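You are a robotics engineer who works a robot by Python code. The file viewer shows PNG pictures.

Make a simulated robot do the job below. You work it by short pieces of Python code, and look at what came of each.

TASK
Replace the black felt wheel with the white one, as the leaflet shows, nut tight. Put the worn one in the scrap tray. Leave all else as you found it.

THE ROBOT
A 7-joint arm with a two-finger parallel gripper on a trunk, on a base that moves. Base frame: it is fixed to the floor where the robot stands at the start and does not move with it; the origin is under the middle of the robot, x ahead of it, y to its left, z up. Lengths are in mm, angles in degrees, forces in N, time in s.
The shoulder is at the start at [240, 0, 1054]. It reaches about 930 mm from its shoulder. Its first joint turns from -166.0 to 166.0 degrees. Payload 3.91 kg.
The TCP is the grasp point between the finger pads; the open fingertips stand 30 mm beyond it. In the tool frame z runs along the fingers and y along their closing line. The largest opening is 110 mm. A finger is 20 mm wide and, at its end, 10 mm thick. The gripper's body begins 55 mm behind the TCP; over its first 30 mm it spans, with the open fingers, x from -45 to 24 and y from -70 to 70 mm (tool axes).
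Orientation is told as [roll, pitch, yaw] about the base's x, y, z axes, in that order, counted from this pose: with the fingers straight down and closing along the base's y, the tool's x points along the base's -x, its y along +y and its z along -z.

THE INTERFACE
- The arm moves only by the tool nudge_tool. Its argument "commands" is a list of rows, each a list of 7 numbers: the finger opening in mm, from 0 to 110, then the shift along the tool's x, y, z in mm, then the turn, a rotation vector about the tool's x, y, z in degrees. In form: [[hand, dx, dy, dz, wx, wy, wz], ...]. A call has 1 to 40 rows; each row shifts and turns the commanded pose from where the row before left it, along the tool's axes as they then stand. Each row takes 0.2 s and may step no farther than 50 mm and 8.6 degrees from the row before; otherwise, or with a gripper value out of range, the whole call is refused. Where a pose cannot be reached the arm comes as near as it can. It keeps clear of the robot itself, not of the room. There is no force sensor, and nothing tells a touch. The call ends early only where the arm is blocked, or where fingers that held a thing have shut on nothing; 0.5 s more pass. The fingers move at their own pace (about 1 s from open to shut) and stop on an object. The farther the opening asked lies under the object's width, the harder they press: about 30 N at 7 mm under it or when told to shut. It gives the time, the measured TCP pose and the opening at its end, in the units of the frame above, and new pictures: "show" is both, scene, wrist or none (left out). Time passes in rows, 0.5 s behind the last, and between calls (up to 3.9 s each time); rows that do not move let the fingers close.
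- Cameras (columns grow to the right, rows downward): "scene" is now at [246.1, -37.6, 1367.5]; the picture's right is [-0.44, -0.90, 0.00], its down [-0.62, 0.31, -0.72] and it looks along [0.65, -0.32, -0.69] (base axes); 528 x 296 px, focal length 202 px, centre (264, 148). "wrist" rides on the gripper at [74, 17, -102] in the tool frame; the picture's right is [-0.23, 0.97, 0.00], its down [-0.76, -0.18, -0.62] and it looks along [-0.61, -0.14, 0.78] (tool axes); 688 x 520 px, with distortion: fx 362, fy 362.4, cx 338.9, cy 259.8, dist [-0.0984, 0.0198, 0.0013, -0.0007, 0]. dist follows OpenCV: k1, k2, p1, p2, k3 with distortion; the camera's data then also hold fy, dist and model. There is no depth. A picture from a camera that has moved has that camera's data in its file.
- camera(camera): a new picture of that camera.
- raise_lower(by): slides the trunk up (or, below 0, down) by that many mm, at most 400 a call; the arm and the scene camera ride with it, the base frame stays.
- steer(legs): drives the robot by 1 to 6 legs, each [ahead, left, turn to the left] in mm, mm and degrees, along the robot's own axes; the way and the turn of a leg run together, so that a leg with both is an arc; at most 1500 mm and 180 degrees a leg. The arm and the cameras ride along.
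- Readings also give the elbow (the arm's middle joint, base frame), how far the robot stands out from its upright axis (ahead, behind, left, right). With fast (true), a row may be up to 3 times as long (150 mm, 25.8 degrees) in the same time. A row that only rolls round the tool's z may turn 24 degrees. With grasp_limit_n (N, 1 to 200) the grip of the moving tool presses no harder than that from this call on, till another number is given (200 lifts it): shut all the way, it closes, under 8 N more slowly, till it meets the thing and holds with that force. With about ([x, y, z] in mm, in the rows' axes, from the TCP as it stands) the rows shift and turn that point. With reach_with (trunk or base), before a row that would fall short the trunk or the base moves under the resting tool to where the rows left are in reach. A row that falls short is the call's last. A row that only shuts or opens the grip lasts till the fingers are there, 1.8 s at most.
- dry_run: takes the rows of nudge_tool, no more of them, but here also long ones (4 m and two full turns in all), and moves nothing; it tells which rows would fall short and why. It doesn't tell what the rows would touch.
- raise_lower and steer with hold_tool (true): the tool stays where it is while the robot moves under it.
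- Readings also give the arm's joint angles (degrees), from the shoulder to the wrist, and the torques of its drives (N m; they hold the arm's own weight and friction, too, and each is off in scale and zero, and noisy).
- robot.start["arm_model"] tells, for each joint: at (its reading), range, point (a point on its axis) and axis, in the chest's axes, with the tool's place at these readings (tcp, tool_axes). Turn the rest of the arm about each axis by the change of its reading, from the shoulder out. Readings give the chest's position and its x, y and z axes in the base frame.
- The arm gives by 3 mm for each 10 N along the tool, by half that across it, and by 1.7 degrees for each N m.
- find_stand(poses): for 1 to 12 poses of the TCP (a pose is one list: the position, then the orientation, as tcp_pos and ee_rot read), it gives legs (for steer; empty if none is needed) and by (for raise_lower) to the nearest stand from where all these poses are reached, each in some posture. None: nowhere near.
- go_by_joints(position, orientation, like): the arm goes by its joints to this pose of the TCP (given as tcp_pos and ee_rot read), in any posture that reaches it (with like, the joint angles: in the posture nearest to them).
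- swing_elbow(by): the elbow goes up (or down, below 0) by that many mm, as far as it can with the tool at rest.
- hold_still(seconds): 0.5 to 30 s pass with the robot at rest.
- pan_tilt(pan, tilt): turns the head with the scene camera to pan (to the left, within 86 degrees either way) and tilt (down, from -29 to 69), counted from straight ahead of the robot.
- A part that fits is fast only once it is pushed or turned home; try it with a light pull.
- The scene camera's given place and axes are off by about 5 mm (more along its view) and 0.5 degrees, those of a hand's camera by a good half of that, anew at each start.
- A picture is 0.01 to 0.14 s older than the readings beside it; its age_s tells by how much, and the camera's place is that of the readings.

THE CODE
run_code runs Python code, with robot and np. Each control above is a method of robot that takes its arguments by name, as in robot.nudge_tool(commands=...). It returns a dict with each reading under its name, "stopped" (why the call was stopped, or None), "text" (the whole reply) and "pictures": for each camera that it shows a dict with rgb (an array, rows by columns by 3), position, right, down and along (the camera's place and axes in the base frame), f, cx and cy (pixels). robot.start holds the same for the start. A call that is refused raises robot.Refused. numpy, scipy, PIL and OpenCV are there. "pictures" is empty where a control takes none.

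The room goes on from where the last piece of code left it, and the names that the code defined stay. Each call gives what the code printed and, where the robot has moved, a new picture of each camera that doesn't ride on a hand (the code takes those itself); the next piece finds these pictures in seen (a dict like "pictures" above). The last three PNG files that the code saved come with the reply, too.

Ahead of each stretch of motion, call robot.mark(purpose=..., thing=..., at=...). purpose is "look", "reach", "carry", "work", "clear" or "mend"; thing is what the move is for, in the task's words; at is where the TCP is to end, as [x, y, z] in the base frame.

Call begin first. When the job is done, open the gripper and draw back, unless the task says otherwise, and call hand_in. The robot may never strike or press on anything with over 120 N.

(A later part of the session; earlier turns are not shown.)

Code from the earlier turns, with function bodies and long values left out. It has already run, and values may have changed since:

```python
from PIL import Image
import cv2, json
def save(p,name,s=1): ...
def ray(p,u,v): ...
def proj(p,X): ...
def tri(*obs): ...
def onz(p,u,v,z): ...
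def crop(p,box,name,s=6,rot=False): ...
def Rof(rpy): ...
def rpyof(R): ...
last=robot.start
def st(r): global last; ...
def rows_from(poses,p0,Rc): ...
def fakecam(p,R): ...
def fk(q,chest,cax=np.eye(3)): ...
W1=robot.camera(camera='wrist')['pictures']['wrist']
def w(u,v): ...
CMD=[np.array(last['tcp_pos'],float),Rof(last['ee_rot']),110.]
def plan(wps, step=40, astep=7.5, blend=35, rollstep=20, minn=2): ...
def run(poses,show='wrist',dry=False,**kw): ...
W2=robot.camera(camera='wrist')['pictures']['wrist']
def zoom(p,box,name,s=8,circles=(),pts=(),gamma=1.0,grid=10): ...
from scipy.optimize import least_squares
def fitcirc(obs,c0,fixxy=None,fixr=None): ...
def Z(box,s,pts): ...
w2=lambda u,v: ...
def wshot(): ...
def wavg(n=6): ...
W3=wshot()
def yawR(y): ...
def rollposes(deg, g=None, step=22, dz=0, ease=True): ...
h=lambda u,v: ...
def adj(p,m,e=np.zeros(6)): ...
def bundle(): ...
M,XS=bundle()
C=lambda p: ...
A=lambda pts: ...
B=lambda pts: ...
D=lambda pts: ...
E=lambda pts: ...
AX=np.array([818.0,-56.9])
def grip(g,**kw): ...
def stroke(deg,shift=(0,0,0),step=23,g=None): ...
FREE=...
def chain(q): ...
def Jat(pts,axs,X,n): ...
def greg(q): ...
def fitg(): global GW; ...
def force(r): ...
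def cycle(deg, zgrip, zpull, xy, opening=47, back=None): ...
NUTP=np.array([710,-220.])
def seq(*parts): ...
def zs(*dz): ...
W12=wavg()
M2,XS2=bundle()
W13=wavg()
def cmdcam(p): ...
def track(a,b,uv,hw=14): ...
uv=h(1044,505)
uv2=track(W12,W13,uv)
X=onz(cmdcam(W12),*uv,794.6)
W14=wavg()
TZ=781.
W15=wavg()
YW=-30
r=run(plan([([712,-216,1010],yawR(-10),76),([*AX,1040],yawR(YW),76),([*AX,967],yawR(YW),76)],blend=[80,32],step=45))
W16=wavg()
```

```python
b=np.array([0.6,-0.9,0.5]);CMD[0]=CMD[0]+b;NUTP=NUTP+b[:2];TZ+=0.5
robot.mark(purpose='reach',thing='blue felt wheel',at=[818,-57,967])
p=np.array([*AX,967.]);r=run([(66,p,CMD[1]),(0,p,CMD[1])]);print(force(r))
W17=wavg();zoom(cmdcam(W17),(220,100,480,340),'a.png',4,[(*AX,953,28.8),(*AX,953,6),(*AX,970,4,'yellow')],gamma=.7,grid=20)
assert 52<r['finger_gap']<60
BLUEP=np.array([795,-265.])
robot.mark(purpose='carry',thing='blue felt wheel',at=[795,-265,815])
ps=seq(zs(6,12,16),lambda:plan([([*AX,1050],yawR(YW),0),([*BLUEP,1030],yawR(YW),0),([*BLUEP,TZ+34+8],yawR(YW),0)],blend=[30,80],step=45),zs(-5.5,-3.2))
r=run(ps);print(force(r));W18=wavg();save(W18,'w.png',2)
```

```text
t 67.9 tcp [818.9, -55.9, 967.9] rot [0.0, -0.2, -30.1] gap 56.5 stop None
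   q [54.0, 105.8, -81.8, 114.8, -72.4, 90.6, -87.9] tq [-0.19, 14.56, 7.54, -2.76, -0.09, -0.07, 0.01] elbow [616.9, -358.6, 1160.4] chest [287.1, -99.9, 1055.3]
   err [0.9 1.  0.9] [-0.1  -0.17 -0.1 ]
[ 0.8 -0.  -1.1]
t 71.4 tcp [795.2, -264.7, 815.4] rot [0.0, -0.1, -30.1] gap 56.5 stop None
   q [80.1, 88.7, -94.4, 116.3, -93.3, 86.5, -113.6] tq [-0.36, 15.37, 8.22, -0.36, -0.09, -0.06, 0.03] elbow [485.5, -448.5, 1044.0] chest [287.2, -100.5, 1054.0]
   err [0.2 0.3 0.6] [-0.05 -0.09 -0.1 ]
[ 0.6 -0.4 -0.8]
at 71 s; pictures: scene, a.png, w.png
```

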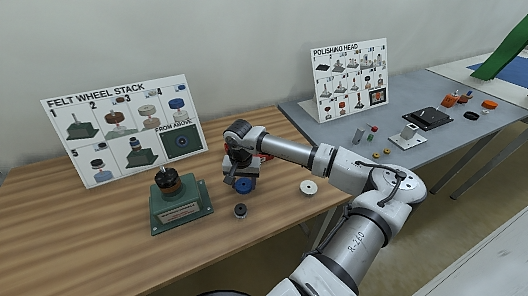

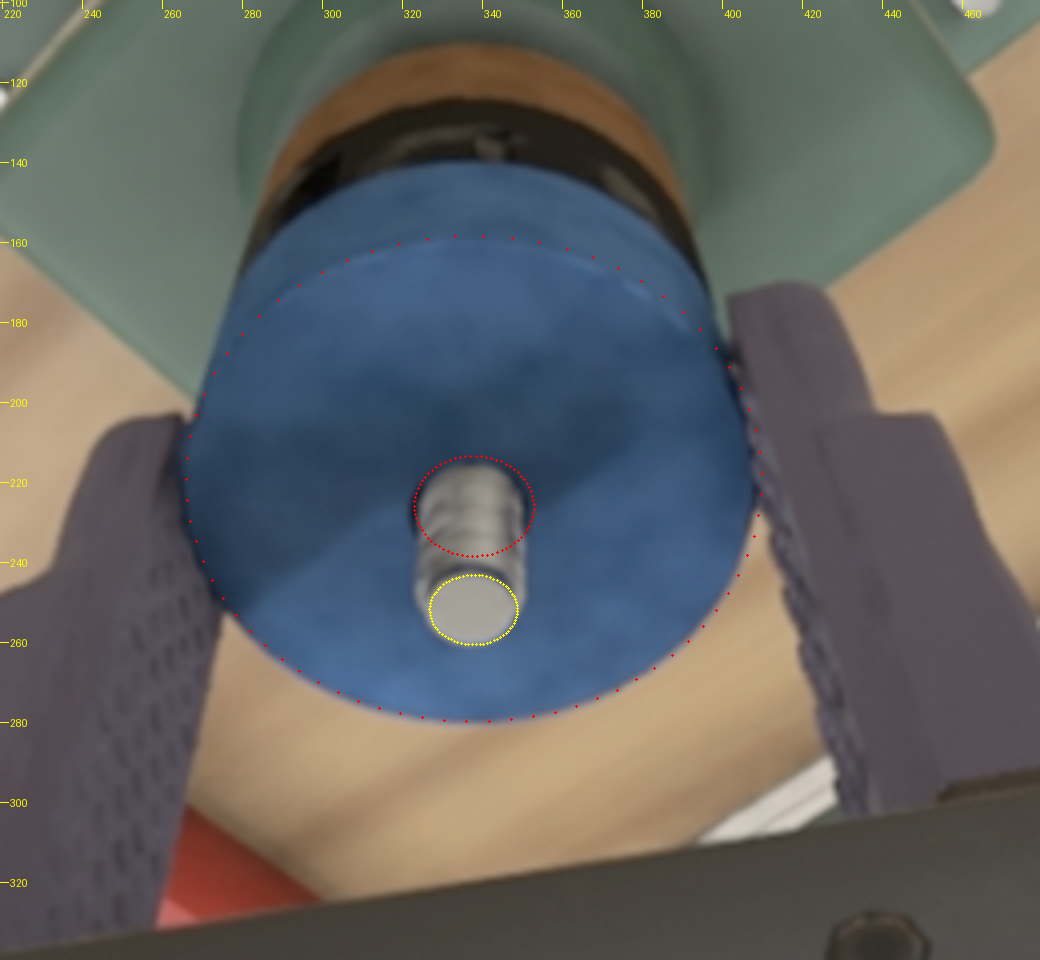

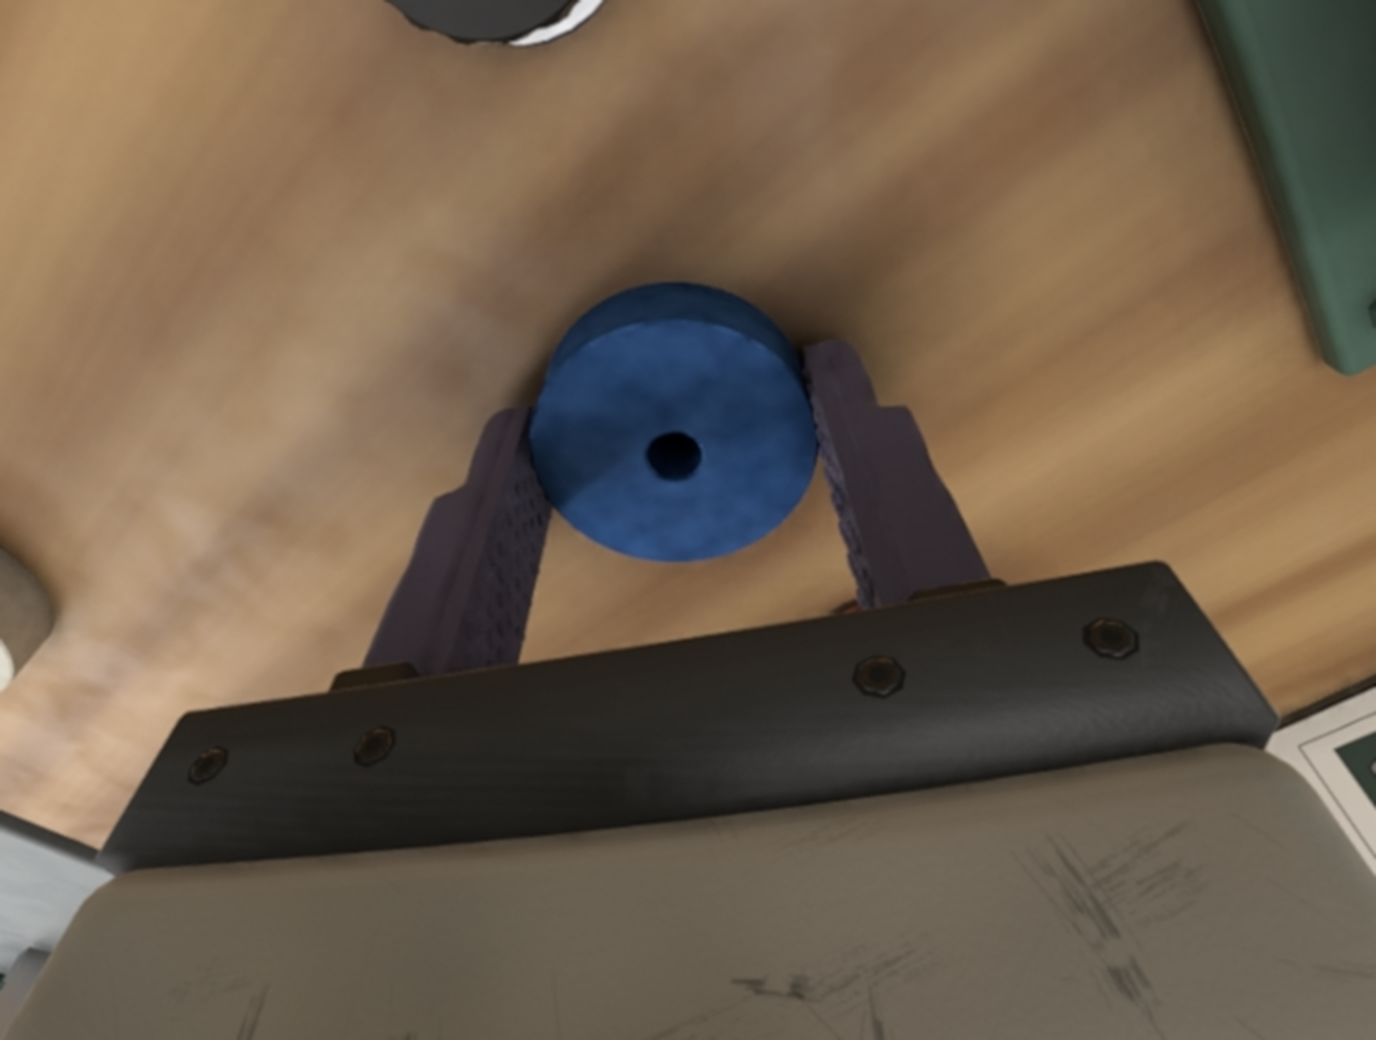

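```python
robot.mark(purpose='clear',thing='blue felt wheel',at=[795,-265,815])
r=grip(76);W19=wavg()
robot.mark(purpose='reach',thing='black felt wheel',at=[818,-57,948])
r=run(plan([([*BLUEP,1020],yawR(YW),76),([*AX,1040],yawR(YW),76),([*AX,948],yawR(YW),76)],blend=[80,32],step=45));print(force(r));FREE.append((r['joint angles'],r['joint torques']))
W20=wavg()
zoom(cmdcam(W19),(220,100,480,340),'a.png',4,[(*BLUEP,TZ+20,28.8),(*BLUEP,TZ+20,6)],gamma=.7,grid=20)
zoom(cmdcam(W20),(220,100,480,340),'b.png',4,[(*AX,933,28.8),(*AX,913,28.8,'lime'),(*AX,893,28.8,'cyan'),(*AX,933,6),(*AX,970,4,'yellow')],gamma=.7,grid=20)
```

```text
t 72.2 tcp [795.2, -264.7, 815.4] rot [0.0, -0.2, -30.1] gap 75.8 stop None
   q [80.1, 88.7, -94.4, 116.3, -93.3, 86.5, -113.6] tq [-0.26, 15.1, 8.2, 0.24, -0.06, 0.01, 0.0] elbow [485.5, -448.5, 1044.0] chest [287.2, -100.5, 1053.9]
   err [0.2 0.3 0.6] [-0.1  -0.17 -0.1 ]
t 75.2 tcp [817.0, -57.1, 948.8] rot [0.0, -0.1, -30.1] gap 75.8 stop None
   q [53.9, 104.2, -83.5, 115.7, -74.6, 89.5, -87.4] tq [0.32, 14.11, 8.39, -2.41, -0.14, 0.0, -0.07] elbow [622.1, -361.2, 1145.6] chest [287.3, -100.5, 1054.2]
   err [-1.  -0.2  0.8] [-0.05 -0.09 -0.1 ]
[ 0.6 -0.3  0.4]
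at 75 s; pictures: scene, a.png, b.png
```

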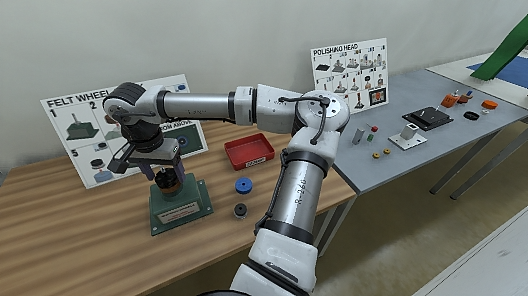

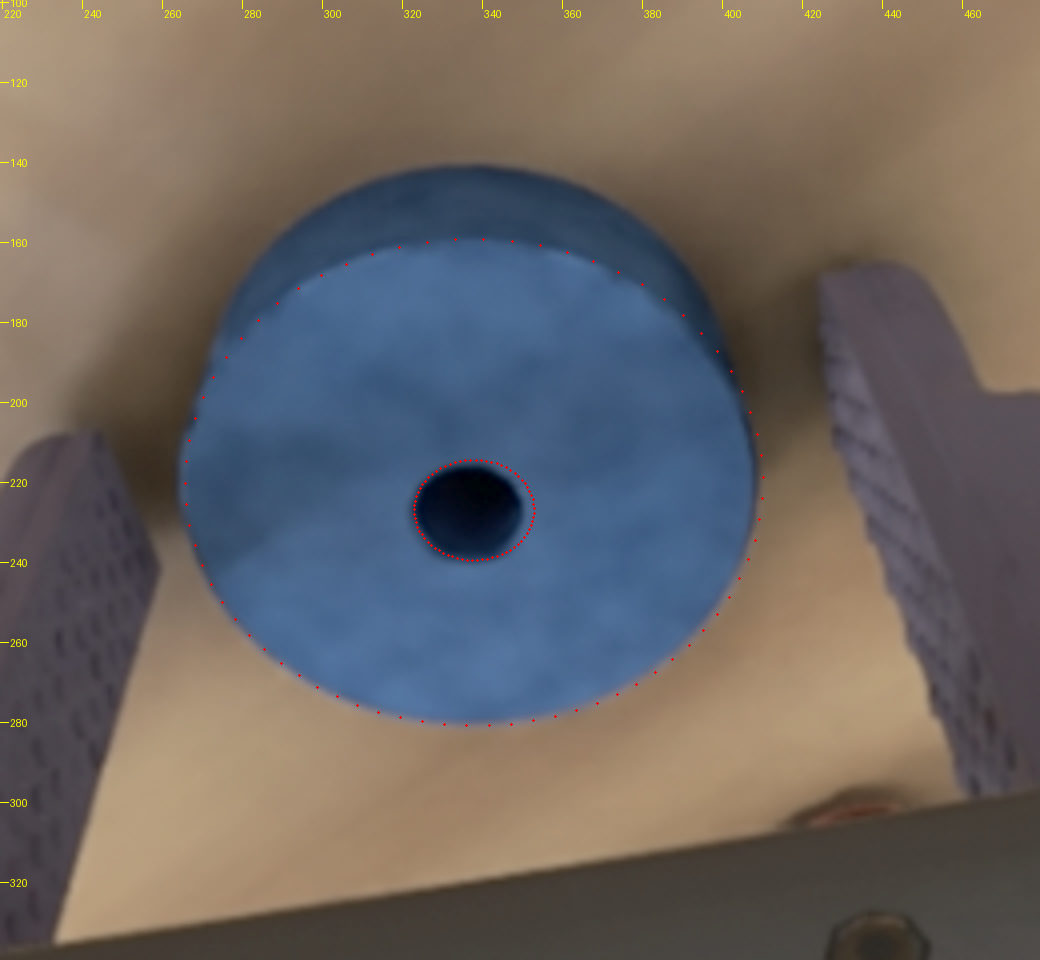

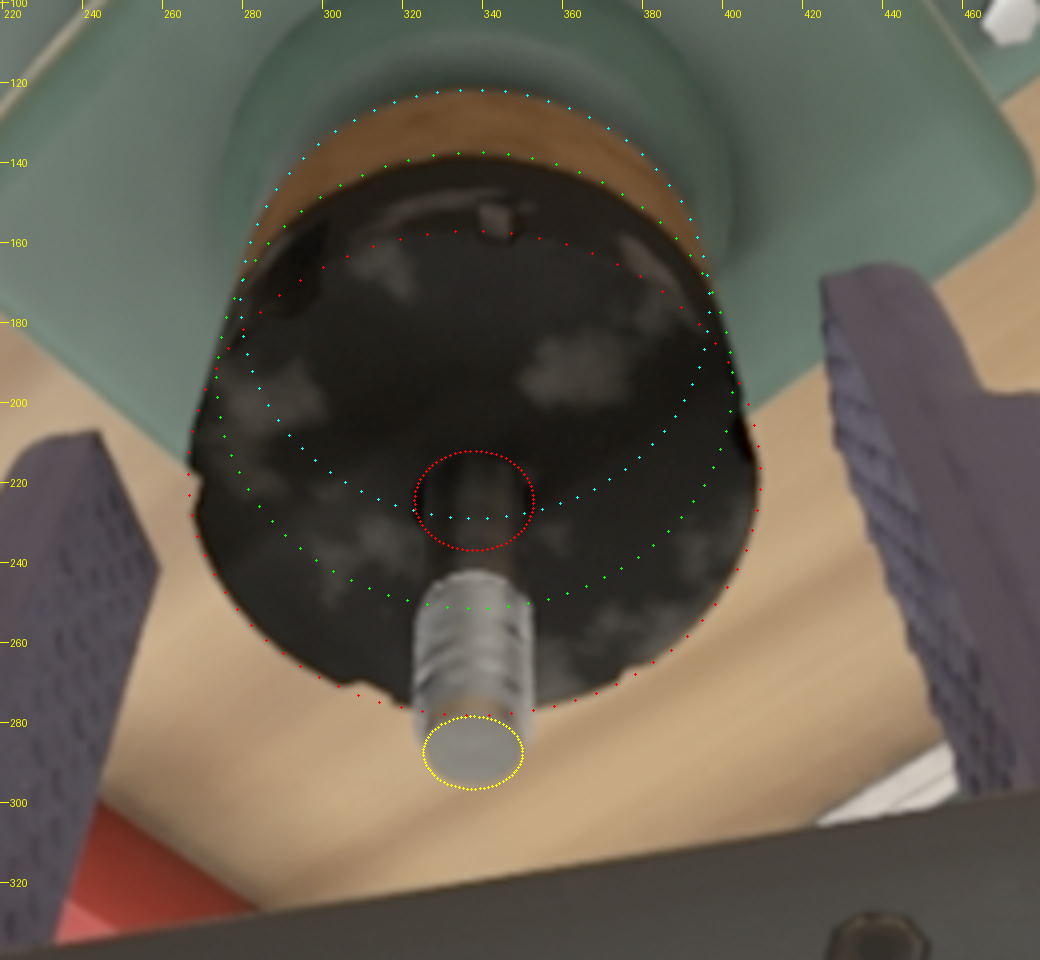

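```python
print(tri((C(W2),*w2(1475,840)),(C(W3),*h(607,575))))
for z in (815,821,828):
    cs=np.array([onz(C(W2),*w2(1300,656),z),onz(C(W2),*w2(1555,586),z),onz(C(W2),*w2(1475,840),z),onz(C(W1),*w(1228,220),z)]);print(z,cs.tolist(),cs.mean(0))
TR=np.array([935,-338.])
robot.mark(purpose='reach',thing='black felt wheel',at=[818,-57,948])
r=grip(0);assert 50<r['finger_gap']<60
robot.mark(purpose='carry',thing='black felt wheel',at=[935,-338,819])
ps=seq(zs(6,14,20,22),lambda:plan([([*AX,1045],yawR(YW),0),([*TR,1010],yawR(YW),0),([*TR,TZ+35+20],yawR(YW),0)],blend=[28,100],step=45))
d=run(ps,dry=True)
if 'every row' in d['text']:
    r=run(ps);print(force(r));W21=wavg();save(W21,'w.png',2)
```

```text
(array([ 875.1, -260.1,  823.2]), [0.9, 0.9])
815 [[1005.3, -271.3, 815.0], [1001.4, -431.6, 815.0], [880.1, -265.4, 815.0], [879.1, -428.7, 815.0]] [ 941.475 -349.25   815.   ]
821 [[998.8, -266.5, 821.0], [995.0, -423.8, 821.0], [876.0, -260.8, 821.0], [875.0, -421.2, 821.0]] [ 936.2   -343.075  821.   ]
828 [[991.3, -261.0, 828.0], [987.5, -414.6, 828.0], [871.3, -255.3, 828.0], [870.2, -412.5, 828.0]] [ 930.075 -335.85   828.   ]
t 76.5 tcp [816.9, -57.0, 948.9] rot [0.1, -0.1, -30.1] gap 56.8 stop None
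   q [53.9, 104.1, -83.5, 115.7, -74.6, 89.5, -87.4] tq [0.04, 14.7, 7.86, -2.4, -0.03, -0.01, 0.0] elbow [622.1, -361.2, 1145.6] chest [287.2, -100.5, 1054.2]
   err [-1.1 -0.1  0.9] [ 0.04 -0.14 -0.1 ]
16 every row is in reach
t 80.2 tcp [933.8, -337.4, 837.2] rot [0.1, -0.2, -30.1] gap 56.7 stop None
   q [63.6, 89.9, -91.8, 80.4, -89.9, 88.0, -133.1] tq [-0.75, 19.72, 8.64, -0.69, 0.01, -0.02, -0.04] elbow [579.5, -408.0, 1053.9] chest [287.2, -100.5, 1054.3]
   err [-1.2  0.6  0.7] [-0.01 -0.22 -0.1 ]
[ 0.3 -0.1 -0.1]
at 80 s; pictures: scene, w.png
```

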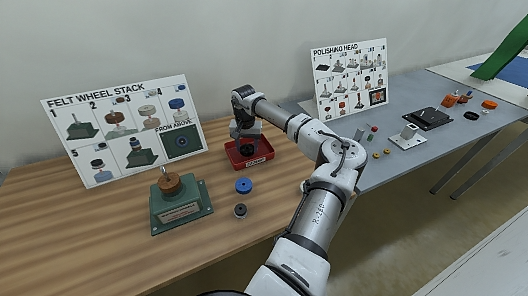

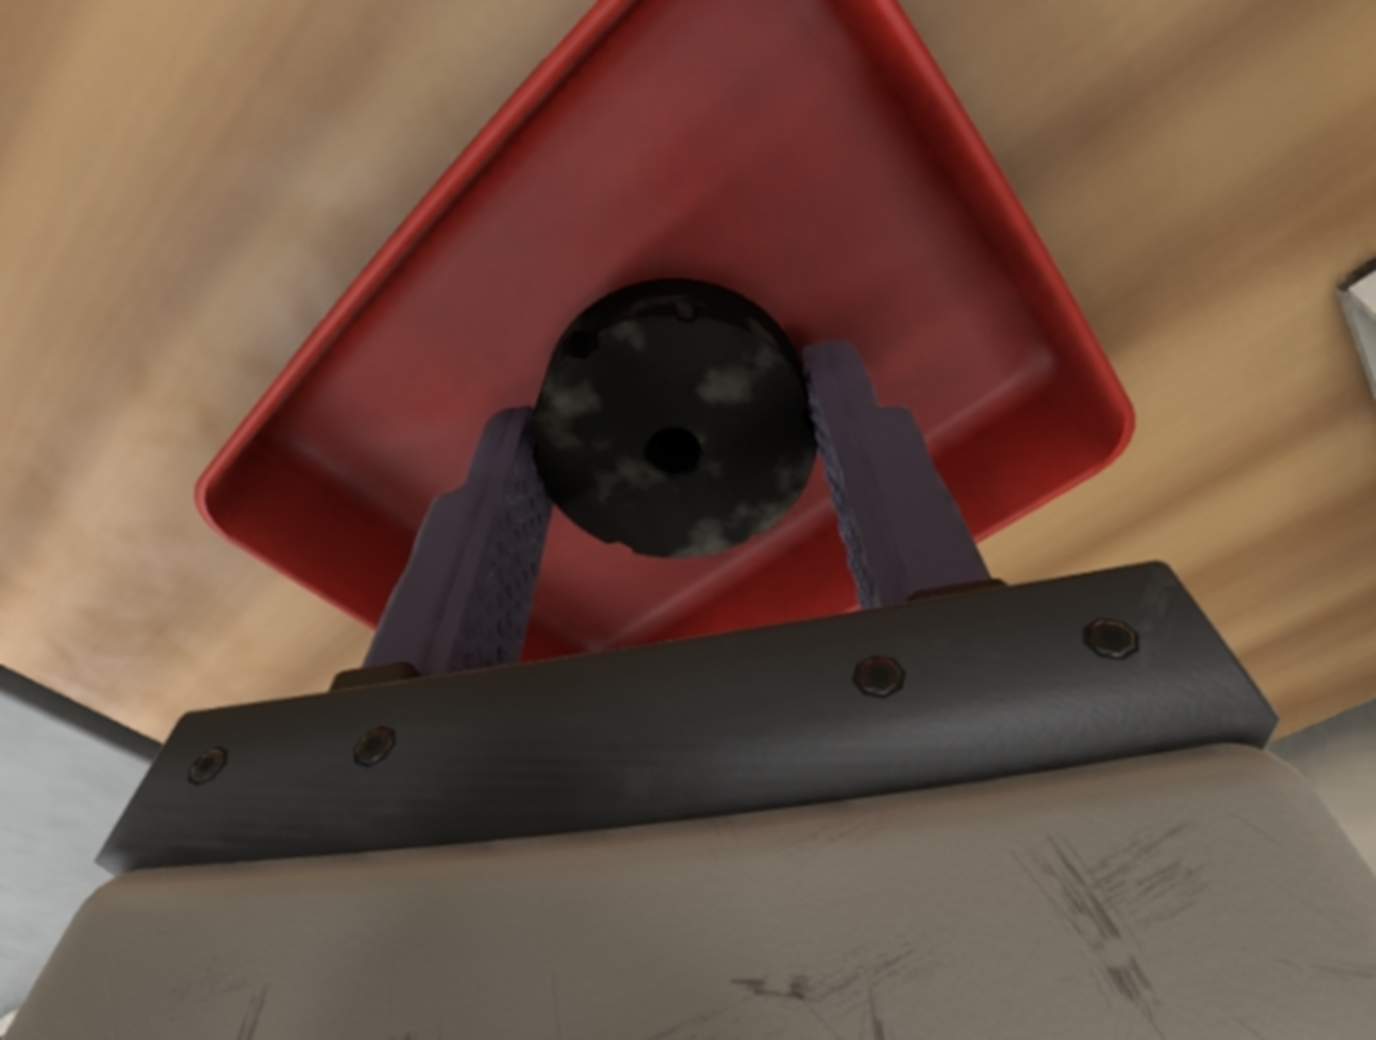

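```python
FREE.append((last['joint angles'],last['joint torques']))
r=run(seq(zs(-10,-5,-3)));print(force(r))
robot.mark(purpose='clear',thing='black felt wheel',at=[935,-338,819])
r=grip(72);W22=wshot();save(W22,'a.png',1.5)
WP=np.array([689,-457.5])
robot.mark(purpose='reach',thing='white felt wheel',at=[689,-457,816])
ps=plan([([*TR,915],yawR(YW),72),([*WP,915],yawR(YW),80),([*WP,850],yawR(YW),80)],blend=[50,45],step=45)
d=run(ps,dry=True)
if 'every row' in d['text']:
    r=run(ps);print(force(r));W23=wavg()
    zoom(cmdcam(W23),(220,80,480,320),'b.png',4,[(*WP,TZ+20,28.8),(*WP,TZ+20,5.7),(*WP,TZ,28.8,'lime')],grid=20)
```

```text
t 81.1 tcp [934.4, -335.8, 820.1] rot [0.1, -0.1, -30.1] gap 56.7 stop None
   q [63.5, 88.7, -92.9, 80.0, -90.8, 86.8, -133.3] tq [-1.0, 18.0, 7.24, -0.33, 0.03, -0.07, 0.04] elbow [579.1, -407.4, 1046.6] chest [287.0, -100.5, 1054.4]
   err [-0.6  2.2  1.6] [ 0.04 -0.14 -0.1 ]
[ 0.5  0.2 -3.9]
t 81.9 tcp [935.7, -337.1, 820.4] rot [0.0, -0.1, -30.1] gap 71.6 stop None
   q [63.5, 88.7, -93.0, 80.0, -90.8, 86.8, -133.2] tq [0.08, 20.21, 8.12, 0.18, -0.15, -0.08, 0.04] elbow [580.8, -404.3, 1041.7] chest [287.2, -100.5, 1054.2]
   err [0.7 0.9 1.9] [-0.05 -0.09 -0.1 ]
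10 every row is in reach
t 84.4 tcp [689.9, -455.8, 850.6] rot [0.0, -0.1, -30.0] gap 79.9 stop None
   q [105.3, 90.6, -90.3, 111.0, -89.6, 89.2, -144.3] tq [0.03, 16.49, 8.48, -0.6, 0.0, 0.07, 0.06] elbow [326.1, -456.6, 1057.4] chest [287.2, -100.5, 1054.3]
   err [0.9 1.7 0.6] [-0.05 -0.09  0.  ]
[-0.4 -0.4  0.1]
at 84 s; pictures: scene, a.png, b.png
```

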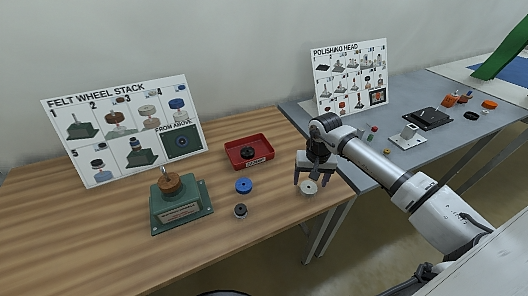

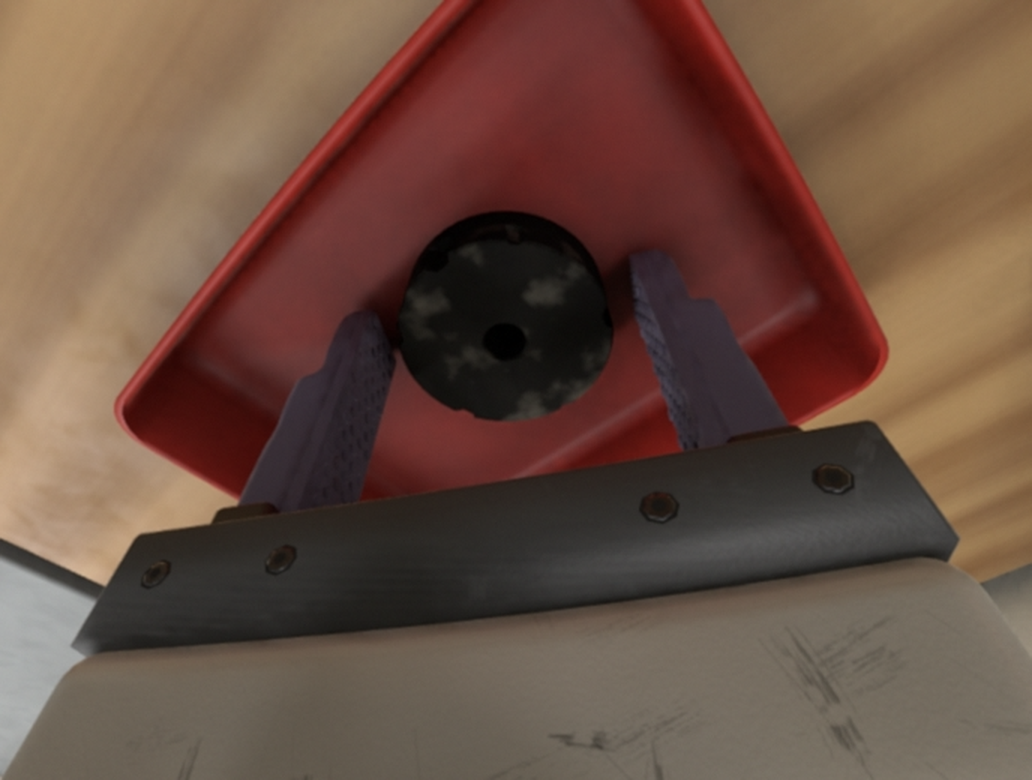

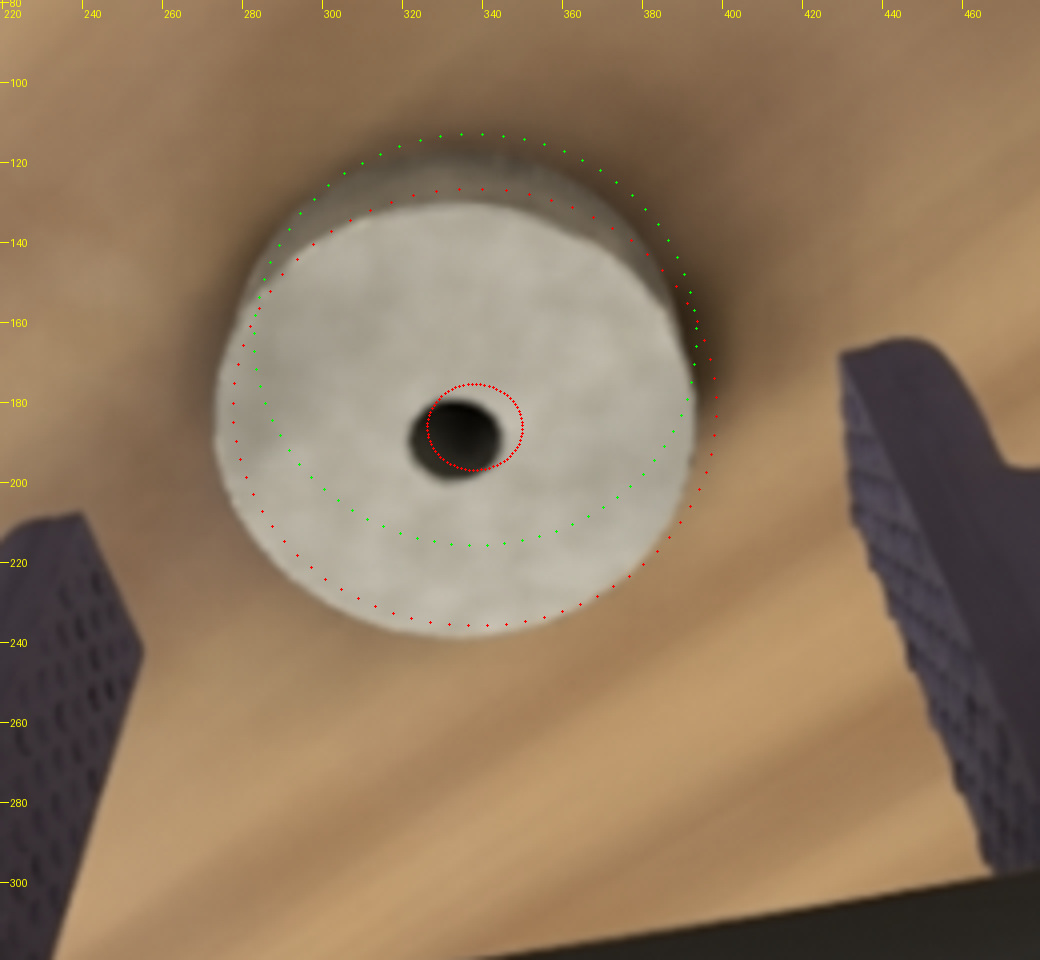

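```python
FREE.append((last['joint angles'],last['joint torques']))
WP=onz(cmdcam(W23),333.2+0.8,189.4,TZ+20)[:2];print(WP)
robot.mark(purpose='reach',thing='white felt wheel',at=[float(WP[0]),float(WP[1]),815.5])
p=np.array([*WP,TZ+34])
r=run(seq(lambda:plan([(p,yawR(YW),70)],step=20),lambda:[(70,p,CMD[1]),(0,p,CMD[1])]));print(force(r))
W24=wavg();zoom(cmdcam(W24),(220,100,480,340),'a.png',4,[(*WP,TZ+20,28.8),(*WP,TZ+20,5.7),(*WP,TZ,28.8,'lime')],grid=20)
assert 52<r['finger_gap']<60
robot.mark(purpose='carry',thing='white felt wheel',at=[818,-57,947])
ps=plan([([*WP,1000],yawR(YW),0),([*AX,1050],yawR(YW),0),([*AX,1011],yawR(YW),0)],blend=[130,30],step=45)
r=run(ps);print(force(r));W25=wavg()
zoom(cmdcam(W25),(200,60,480,320),'b.png',4,[(*AX,997,28.8),(*AX,997,5.7),(*AX,913,28.8,'lime'),(*AX,893,28.8,'cyan')],[XS2['bl'],XS2['fr']],grid=20)
```

```text
[ 688.7 -460.1]
t 86.4 tcp [688.3, -460.5, 817.0] rot [0.0, -0.1, -30.0] gap 55.4 stop None
   q [105.2, 88.4, -93.9, 110.2, -92.9, 86.7, -144.8] tq [0.11, 16.39, 8.18, -0.26, -0.08, 0.0, 0.03] elbow [324.7, -455.8, 1041.8] chest [287.2, -100.5, 1054.2]
   err [-0.4 -0.4  1.5] [-0.05 -0.09  0.  ]
[-0.1 -0.6 -1. ]
t 89.9 tcp [818.6, -57.3, 1011.8] rot [0.1, -0.2, -30.1] gap 55.4 stop None
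   q [53.7, 108.3, -77.1, 111.9, -68.5, 94.5, -88.8] tq [0.19, 14.21, 7.44, -2.9, 0.03, -0.09, -0.05] elbow [615.3, -351.5, 1173.8] chest [287.1, -100.4, 1054.0]
   err [ 0.6 -0.4  0.8] [-0.01 -0.22 -0.1 ]
[ 0.3  0.2 -1.2]
at 90 s; pictures: scene, a.png, b.png
```

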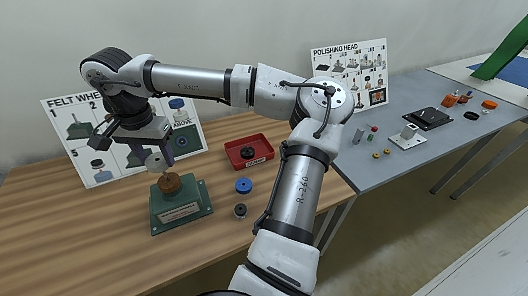

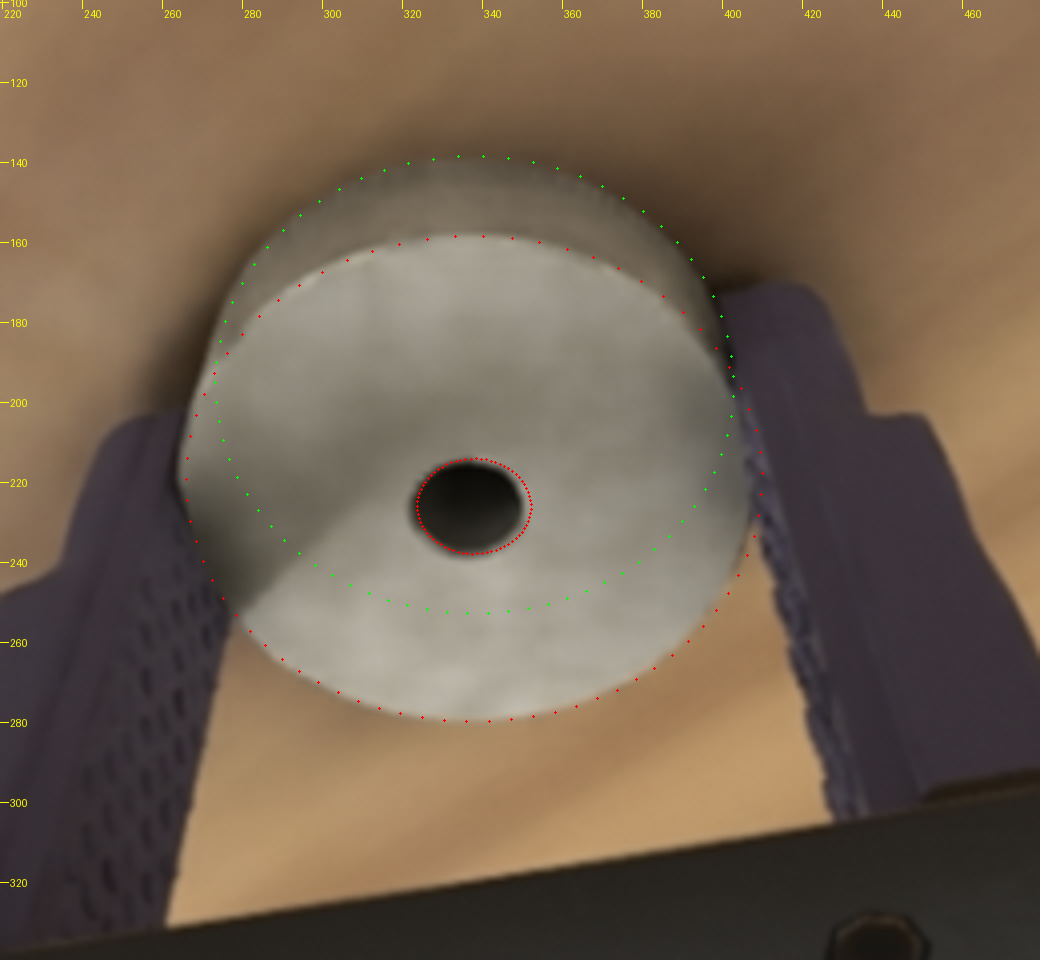

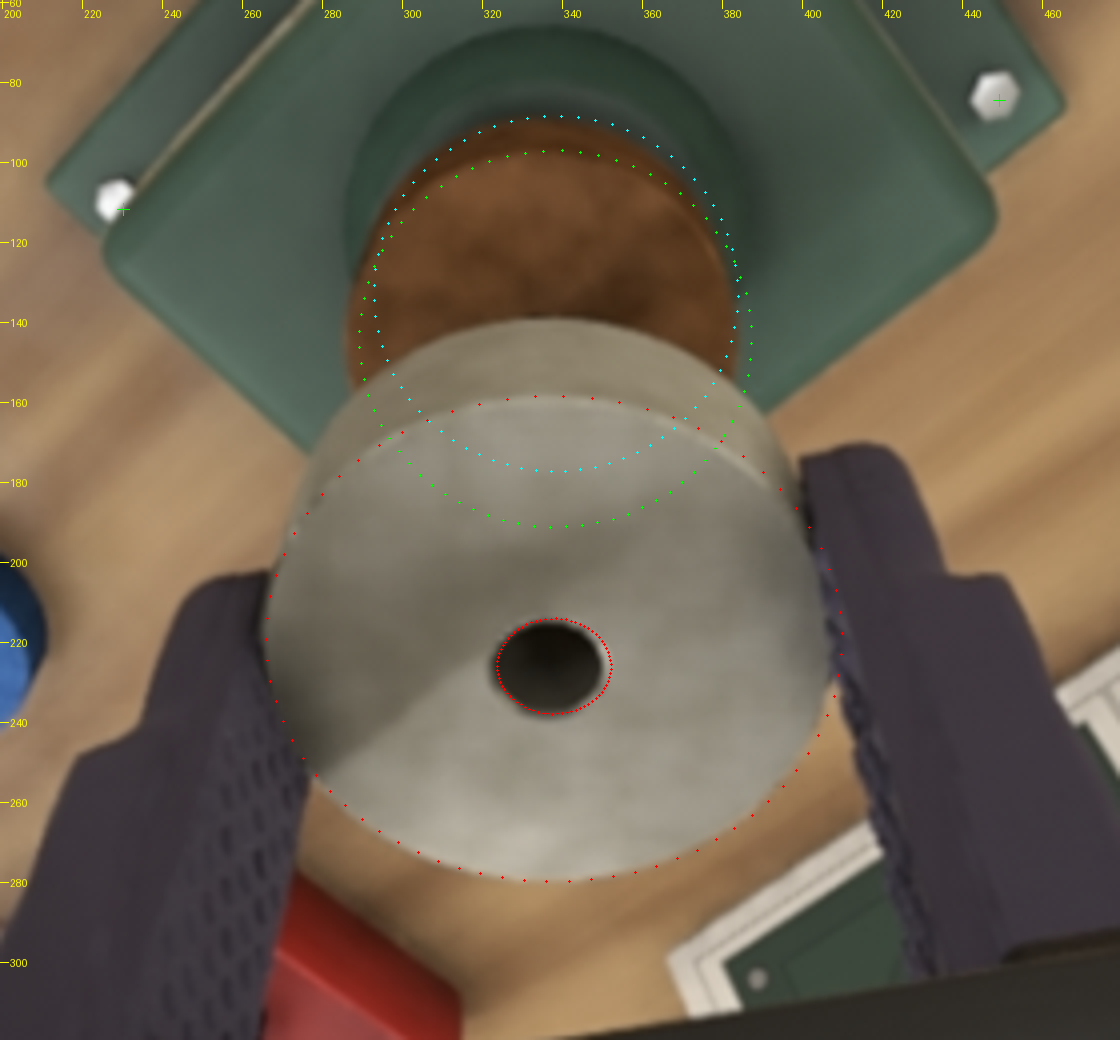

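```python
from scipy.ndimage import map_coordinates, gaussian_filter
def edgefit(c,circ,angs,w=2.5,fitr=False):
    # angs: degrees about the axis, 0 = toward the camera
    img=gaussian_filter(c['rgb'].astype(float)**.6,(.6,.6,0))
    a0=np.arctan2(c['position'][1]-circ[1],c['position'][0]-circ[0]);P=[]
    for a in np.radians(angs)+a0:
        rr=np.arange(-w,w+.01,.1)+circ[3];X=np.c_[circ[0]+rr*np.cos(a),circ[1]+rr*np.sin(a),np.full(len(rr),circ[2])]
        uv=proj(c,X);v=np.array([map_coordinates(img[...,k],[uv[:,1],uv[:,0]],order=3) for k in range(3)])
        g=np.linalg.norm(np.gradient(v,axis=1),axis=0);P.append(X[np.argmax(g),:2])
    P=np.array(P)
    s=least_squares(lambda x:np.hypot(*(P-x[:2]).T)-(x[2] if fitr else circ[3]),[circ[0],circ[1]]+([circ[3]] if fitr else []),loss='cauchy',f_scale=.2)
    return s.x,np.median(np.abs(s.fun))
def tooloff(p,circ,angs,**k):
    x,e=edgefit(cmdcam(p),circ,angs,**k);return (p['cmdR'].T@np.r_[x[:2]-p['cmd'][:2],0])[:2].round(2),x[2:].round(2),round(e,2)
for n,p in dict(W17=W17,W20=W20,W25=W25).items():
    print(n,'brownlow',tooloff(p,(*AX,893,28.8),np.arange(-55,56,5)),'screw',proj(cmdcam(p),XS2['bl']).round(1))
print('brown top',tooloff(W25,(*AX,913,28.8),np.r_[np.arange(-100,-69,5),np.arange(70,101,5)],w=3.5))
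print('white',tooloff(W25,(*AX,997,5.6),np.arange(0,360,15),fitr=True),'blue',tooloff(W18,(*BLUEP,W18['cmd'][2]-14,5.6),np.arange(0,360,15),fitr=True))
print('tip',tooloff(W17,(*AX,970,4),np.arange(-60,61,10),w=.8),tooloff(W20,(*AX,970,4),np.arange(0,360,15),w=.8))
ims=[]
for p in (W17,W20,W25):
    zoom(cmdcam(p),(190,50,500,170),'t.png',4,[(*AX,893,28.8,'cyan'),(*AX,862,37,'red')],[XS2['bl'],XS2['fr']],grid=20,gamma=.7);ims.append(np.array(Image.open('t.png')))
Image.fromarray(np.vstack(ims)).save('t.png')
```

```text
W17 brownlow (array([-0.19, -0.39]), array([], dtype=float64), np.float64(0.05)) screw [[463.8  98.1]]
W20 brownlow (array([ 0.03, -0.03]), array([], dtype=float64), np.float64(0.06)) screw [[471.3 105.2]]
W25 brownlow (array([ 0.2 , -2.13]), array([], dtype=float64), np.float64(0.07)) screw [[449.3  84.6]]
brown top (array([ 0.89, -1.91]), array([], dtype=float64), np.float64(0.13))
white (array([-0.07, -0.74]), array([5.42]), np.float64(0.08)) blue (array([-0.45, -0.72]), array([5.39]), np.float64(0.07))
tip (array([ 0.26, -0.28]), array([], dtype=float64), np.float64(0.05)) (array([0.48, 0.15]), array([], dtype=float64), np.float64(0.06))
at 90 s; pictures: t.png
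```

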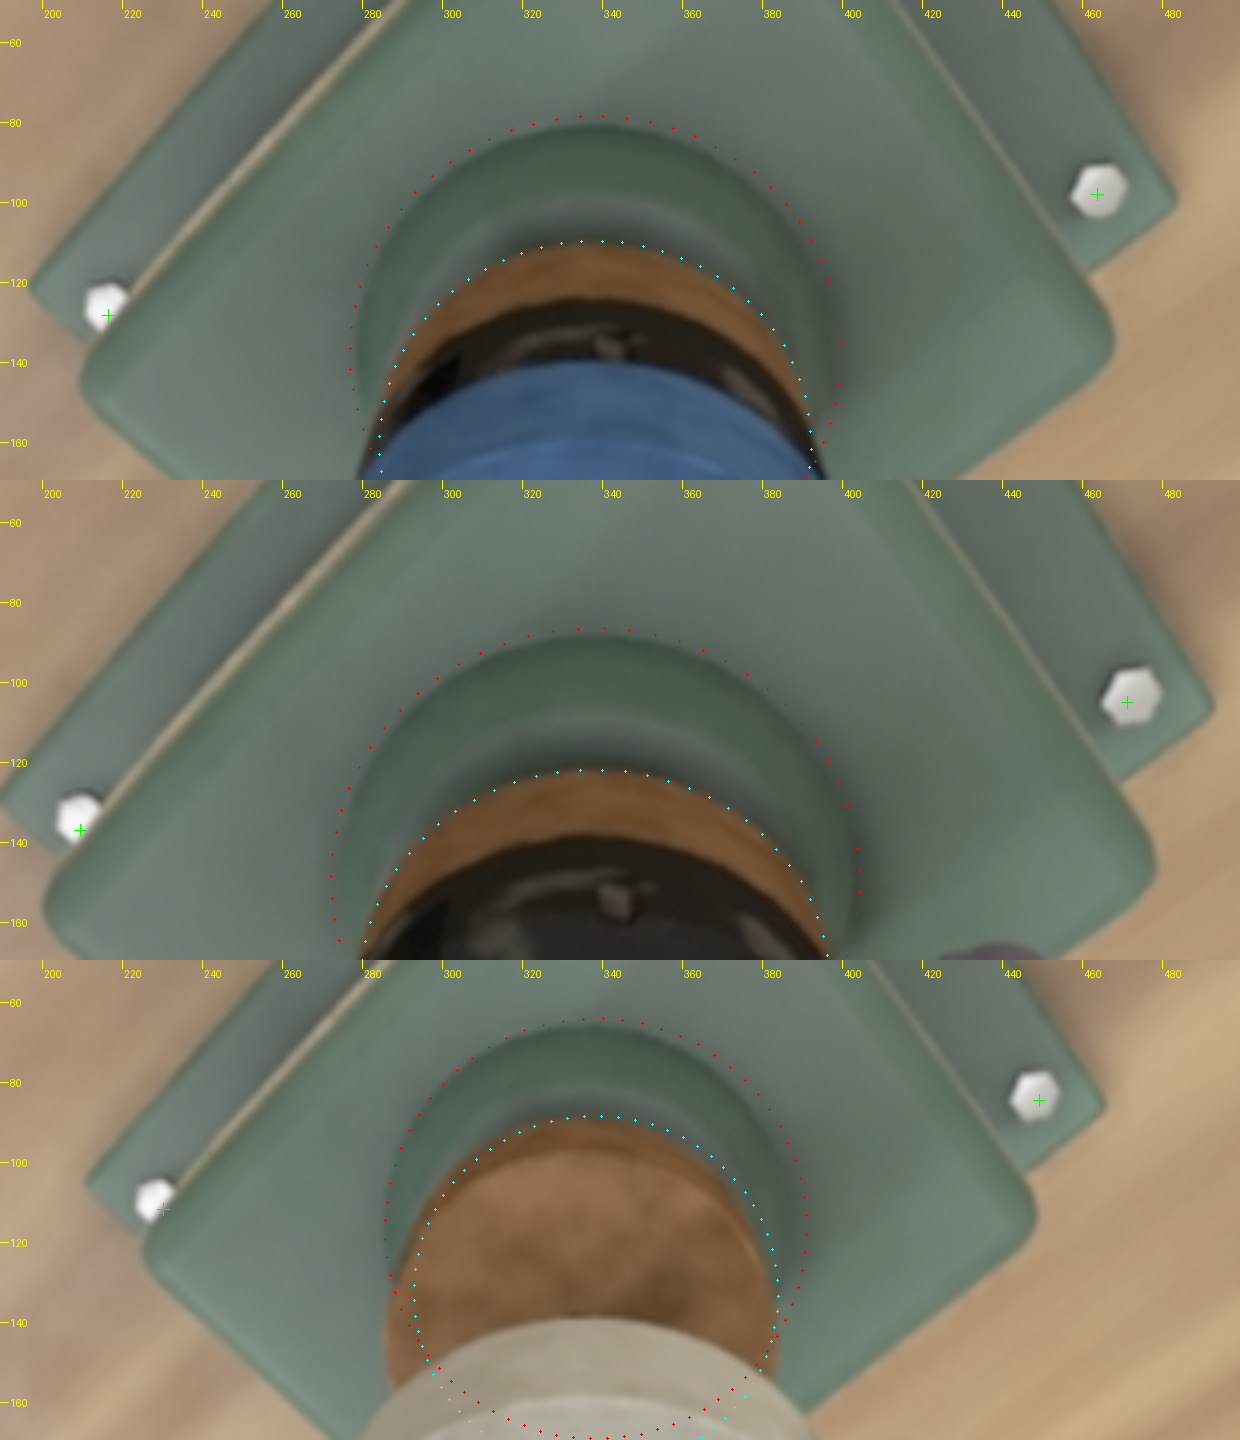

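```python
W26=wavg()
print(tooloff(W26,(*AX,893,28.8),np.arange(-55,56,5)),tooloff(W26,(*AX,913,28.8),np.r_[np.arange(-100,-69,5),np.arange(70,101,5)],w=3.5))
for n,p in dict(W17=W17,W20=W20,W25=W25,W26=W26).items(): print(n,tooloff(p,(*AX,862,36),np.arange(-70,71,5),w=3))
print(robot.camera(camera='wrist')['text'])
```

```text
(array([ 0.2 , -2.14]), array([], dtype=float64), np.float64(0.05)) (array([ 0.9 , -1.95]), array([], dtype=float64), np.float64(0.09))
W17 (array([-0.05, -0.36]), array([], dtype=float64), np.float64(0.07))
W20 (array([0.22, 0.09]), array([], dtype=float64), np.float64(0.05))
W25 (array([ 0.38, -1.53]), array([], dtype=float64), np.float64(0.04))
W26 (array([ 0.4 , -1.54]), array([], dtype=float64), np.float64(0.05))
taken
at 90 s; pictures: none, as the robot has not moved
```

```python
robot.mark(purpose='carry',thing='white felt wheel',at=[818,-57,947])
xy=(CMD[0]+CMD[1]@np.array([0.4,-0.8,0]))[:2]
r=run([(0,np.r_[xy,z],CMD[1]) for z in (1006,1002,997)]);F=force(r);print(F)
W27=wavg();print(tooloff(W27,(*AX,862,36),np.arange(-70,71,5),w=3))
if F[2]>-5:
    r=run([(0,np.r_[xy,z],CMD[1]) for z in (989,977,964,954,949,946.2)]);print(force(r))
W28=wavg()
zoom(cmdcam(W28),(200,60,480,320),'b.png',4,[(*AX,933,28.8),(*AX,970,4,'yellow'),(*AX,913,28.8,'lime'),(*AX,893,28.8,'cyan')],grid=20)
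```

```text
t 90.8 tcp [818.1, -57.7, 996.8] rot [0.1, -0.2, -30.1] gap 55.4 stop None
   q [54.0, 107.4, -78.3, 113.1, -69.7, 93.4, -88.5] tq [-0.41, 13.84, 7.85, -3.5, -0.08, -0.04, -0.03] elbow [615.6, -355.8, 1168.1] chest [287.2, -100.5, 1054.0]
   err [ 0.8 -0.3 -0.2] [-0.01 -0.22 -0.1 ]
[ 0.8 -0.1 -0.1]
(array([-0.26, -0.22]), array([], dtype=float64), np.float64(0.03))
t 92.3 tcp [818.4, -56.4, 947.6] rot [0.1, -0.3, -30.0] gap 55.4 stop None
   q [53.9, 104.0, -83.5, 115.8, -74.8, 89.5, -87.3] tq [-0.19, 14.62, 7.07, -2.02, 0.0, -0.07, 0.01] elbow [620.6, -364.0, 1143.6] chest [287.1, -100.5, 1054.0]
   err [1.1 1.  1.4] [-0.06 -0.31  0.  ]
[ 0.3  0.1 -2.6]
at 92 s; pictures: scene, b.png
```

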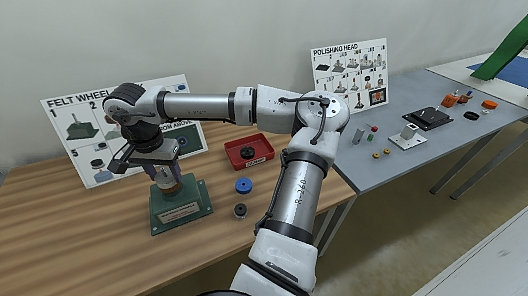

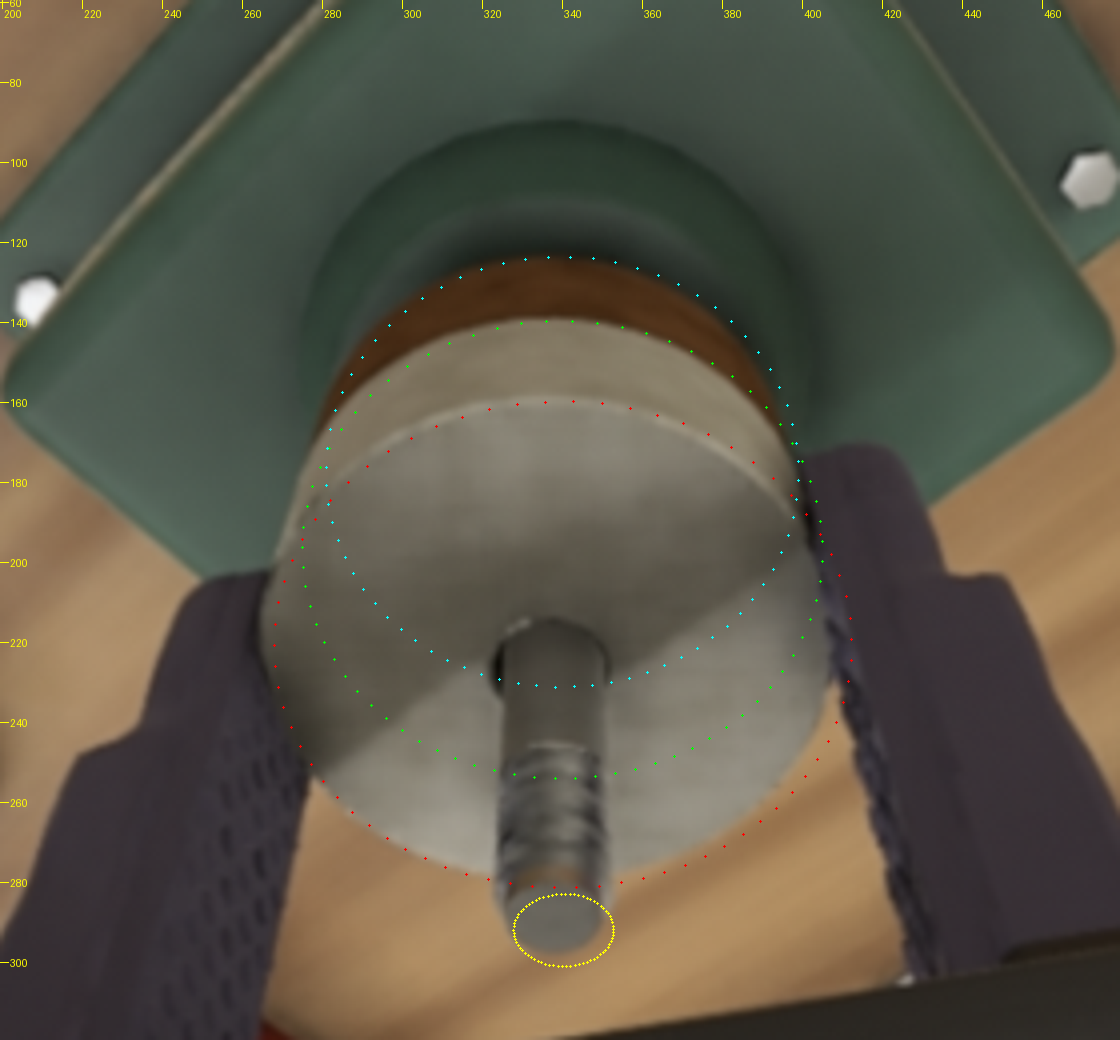

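```python
robot.mark(purpose='clear',thing='white felt wheel',at=[818,-57,947])
r=grip(76)
robot.mark(purpose='reach',thing='blue felt wheel',at=[795,-265,815.5])
ps=plan([([*AX,1040],yawR(YW),76),([*BLUEP,1020],yawR(YW),76),([*BLUEP,TZ+34],yawR(YW),74)],blend=[32,80],step=45)
r=run(ps);print(force(r));W29=wavg()
print(tooloff(W29,(*BLUEP,TZ+20,5.5),np.arange(0,360,15),fitr=True))
zoom(cmdcam(W29),(220,100,480,340),'a.png',4,[(*BLUEP,TZ+20,28.8),(*BLUEP,TZ+20,5.5)],gamma=.7,grid=20)
```

```text
t 93.0 tcp [817.0, -57.2, 946.2] rot [0.1, -0.1, -30.0] gap 76.1 stop None
   q [53.9, 103.9, -83.6, 115.8, -74.8, 89.5, -87.4] tq [0.04, 14.43, 8.16, -2.92, 0.03, 0.03, -0.01] elbow [620.6, -364.0, 1143.6] chest [287.2, -100.5, 1054.0]
   err [-0.3  0.2  0. ] [ 0.04 -0.14  0.  ]
t 95.8 tcp [794.1, -263.8, 814.9] rot [0.1, 0.2, -29.9] gap 73.2 stop None
   q [80.1, 87.8, -93.9, 116.1, -93.5, 87.5, -114.0] tq [0.41, 15.45, 8.32, 0.32, -0.03, -0.09, 0.04] elbow [484.0, -449.2, 1039.3] chest [287.2, -100.5, 1054.0]
   err [-0.9  1.2 -0.6] [0.19 0.12 0.1 ]
[ 0.3 -0.1 -0.3]
(array([-0.85, -0.58]), array([5.36]), np.float64(0.06))
at 96 s; pictures: scene, a.png
```

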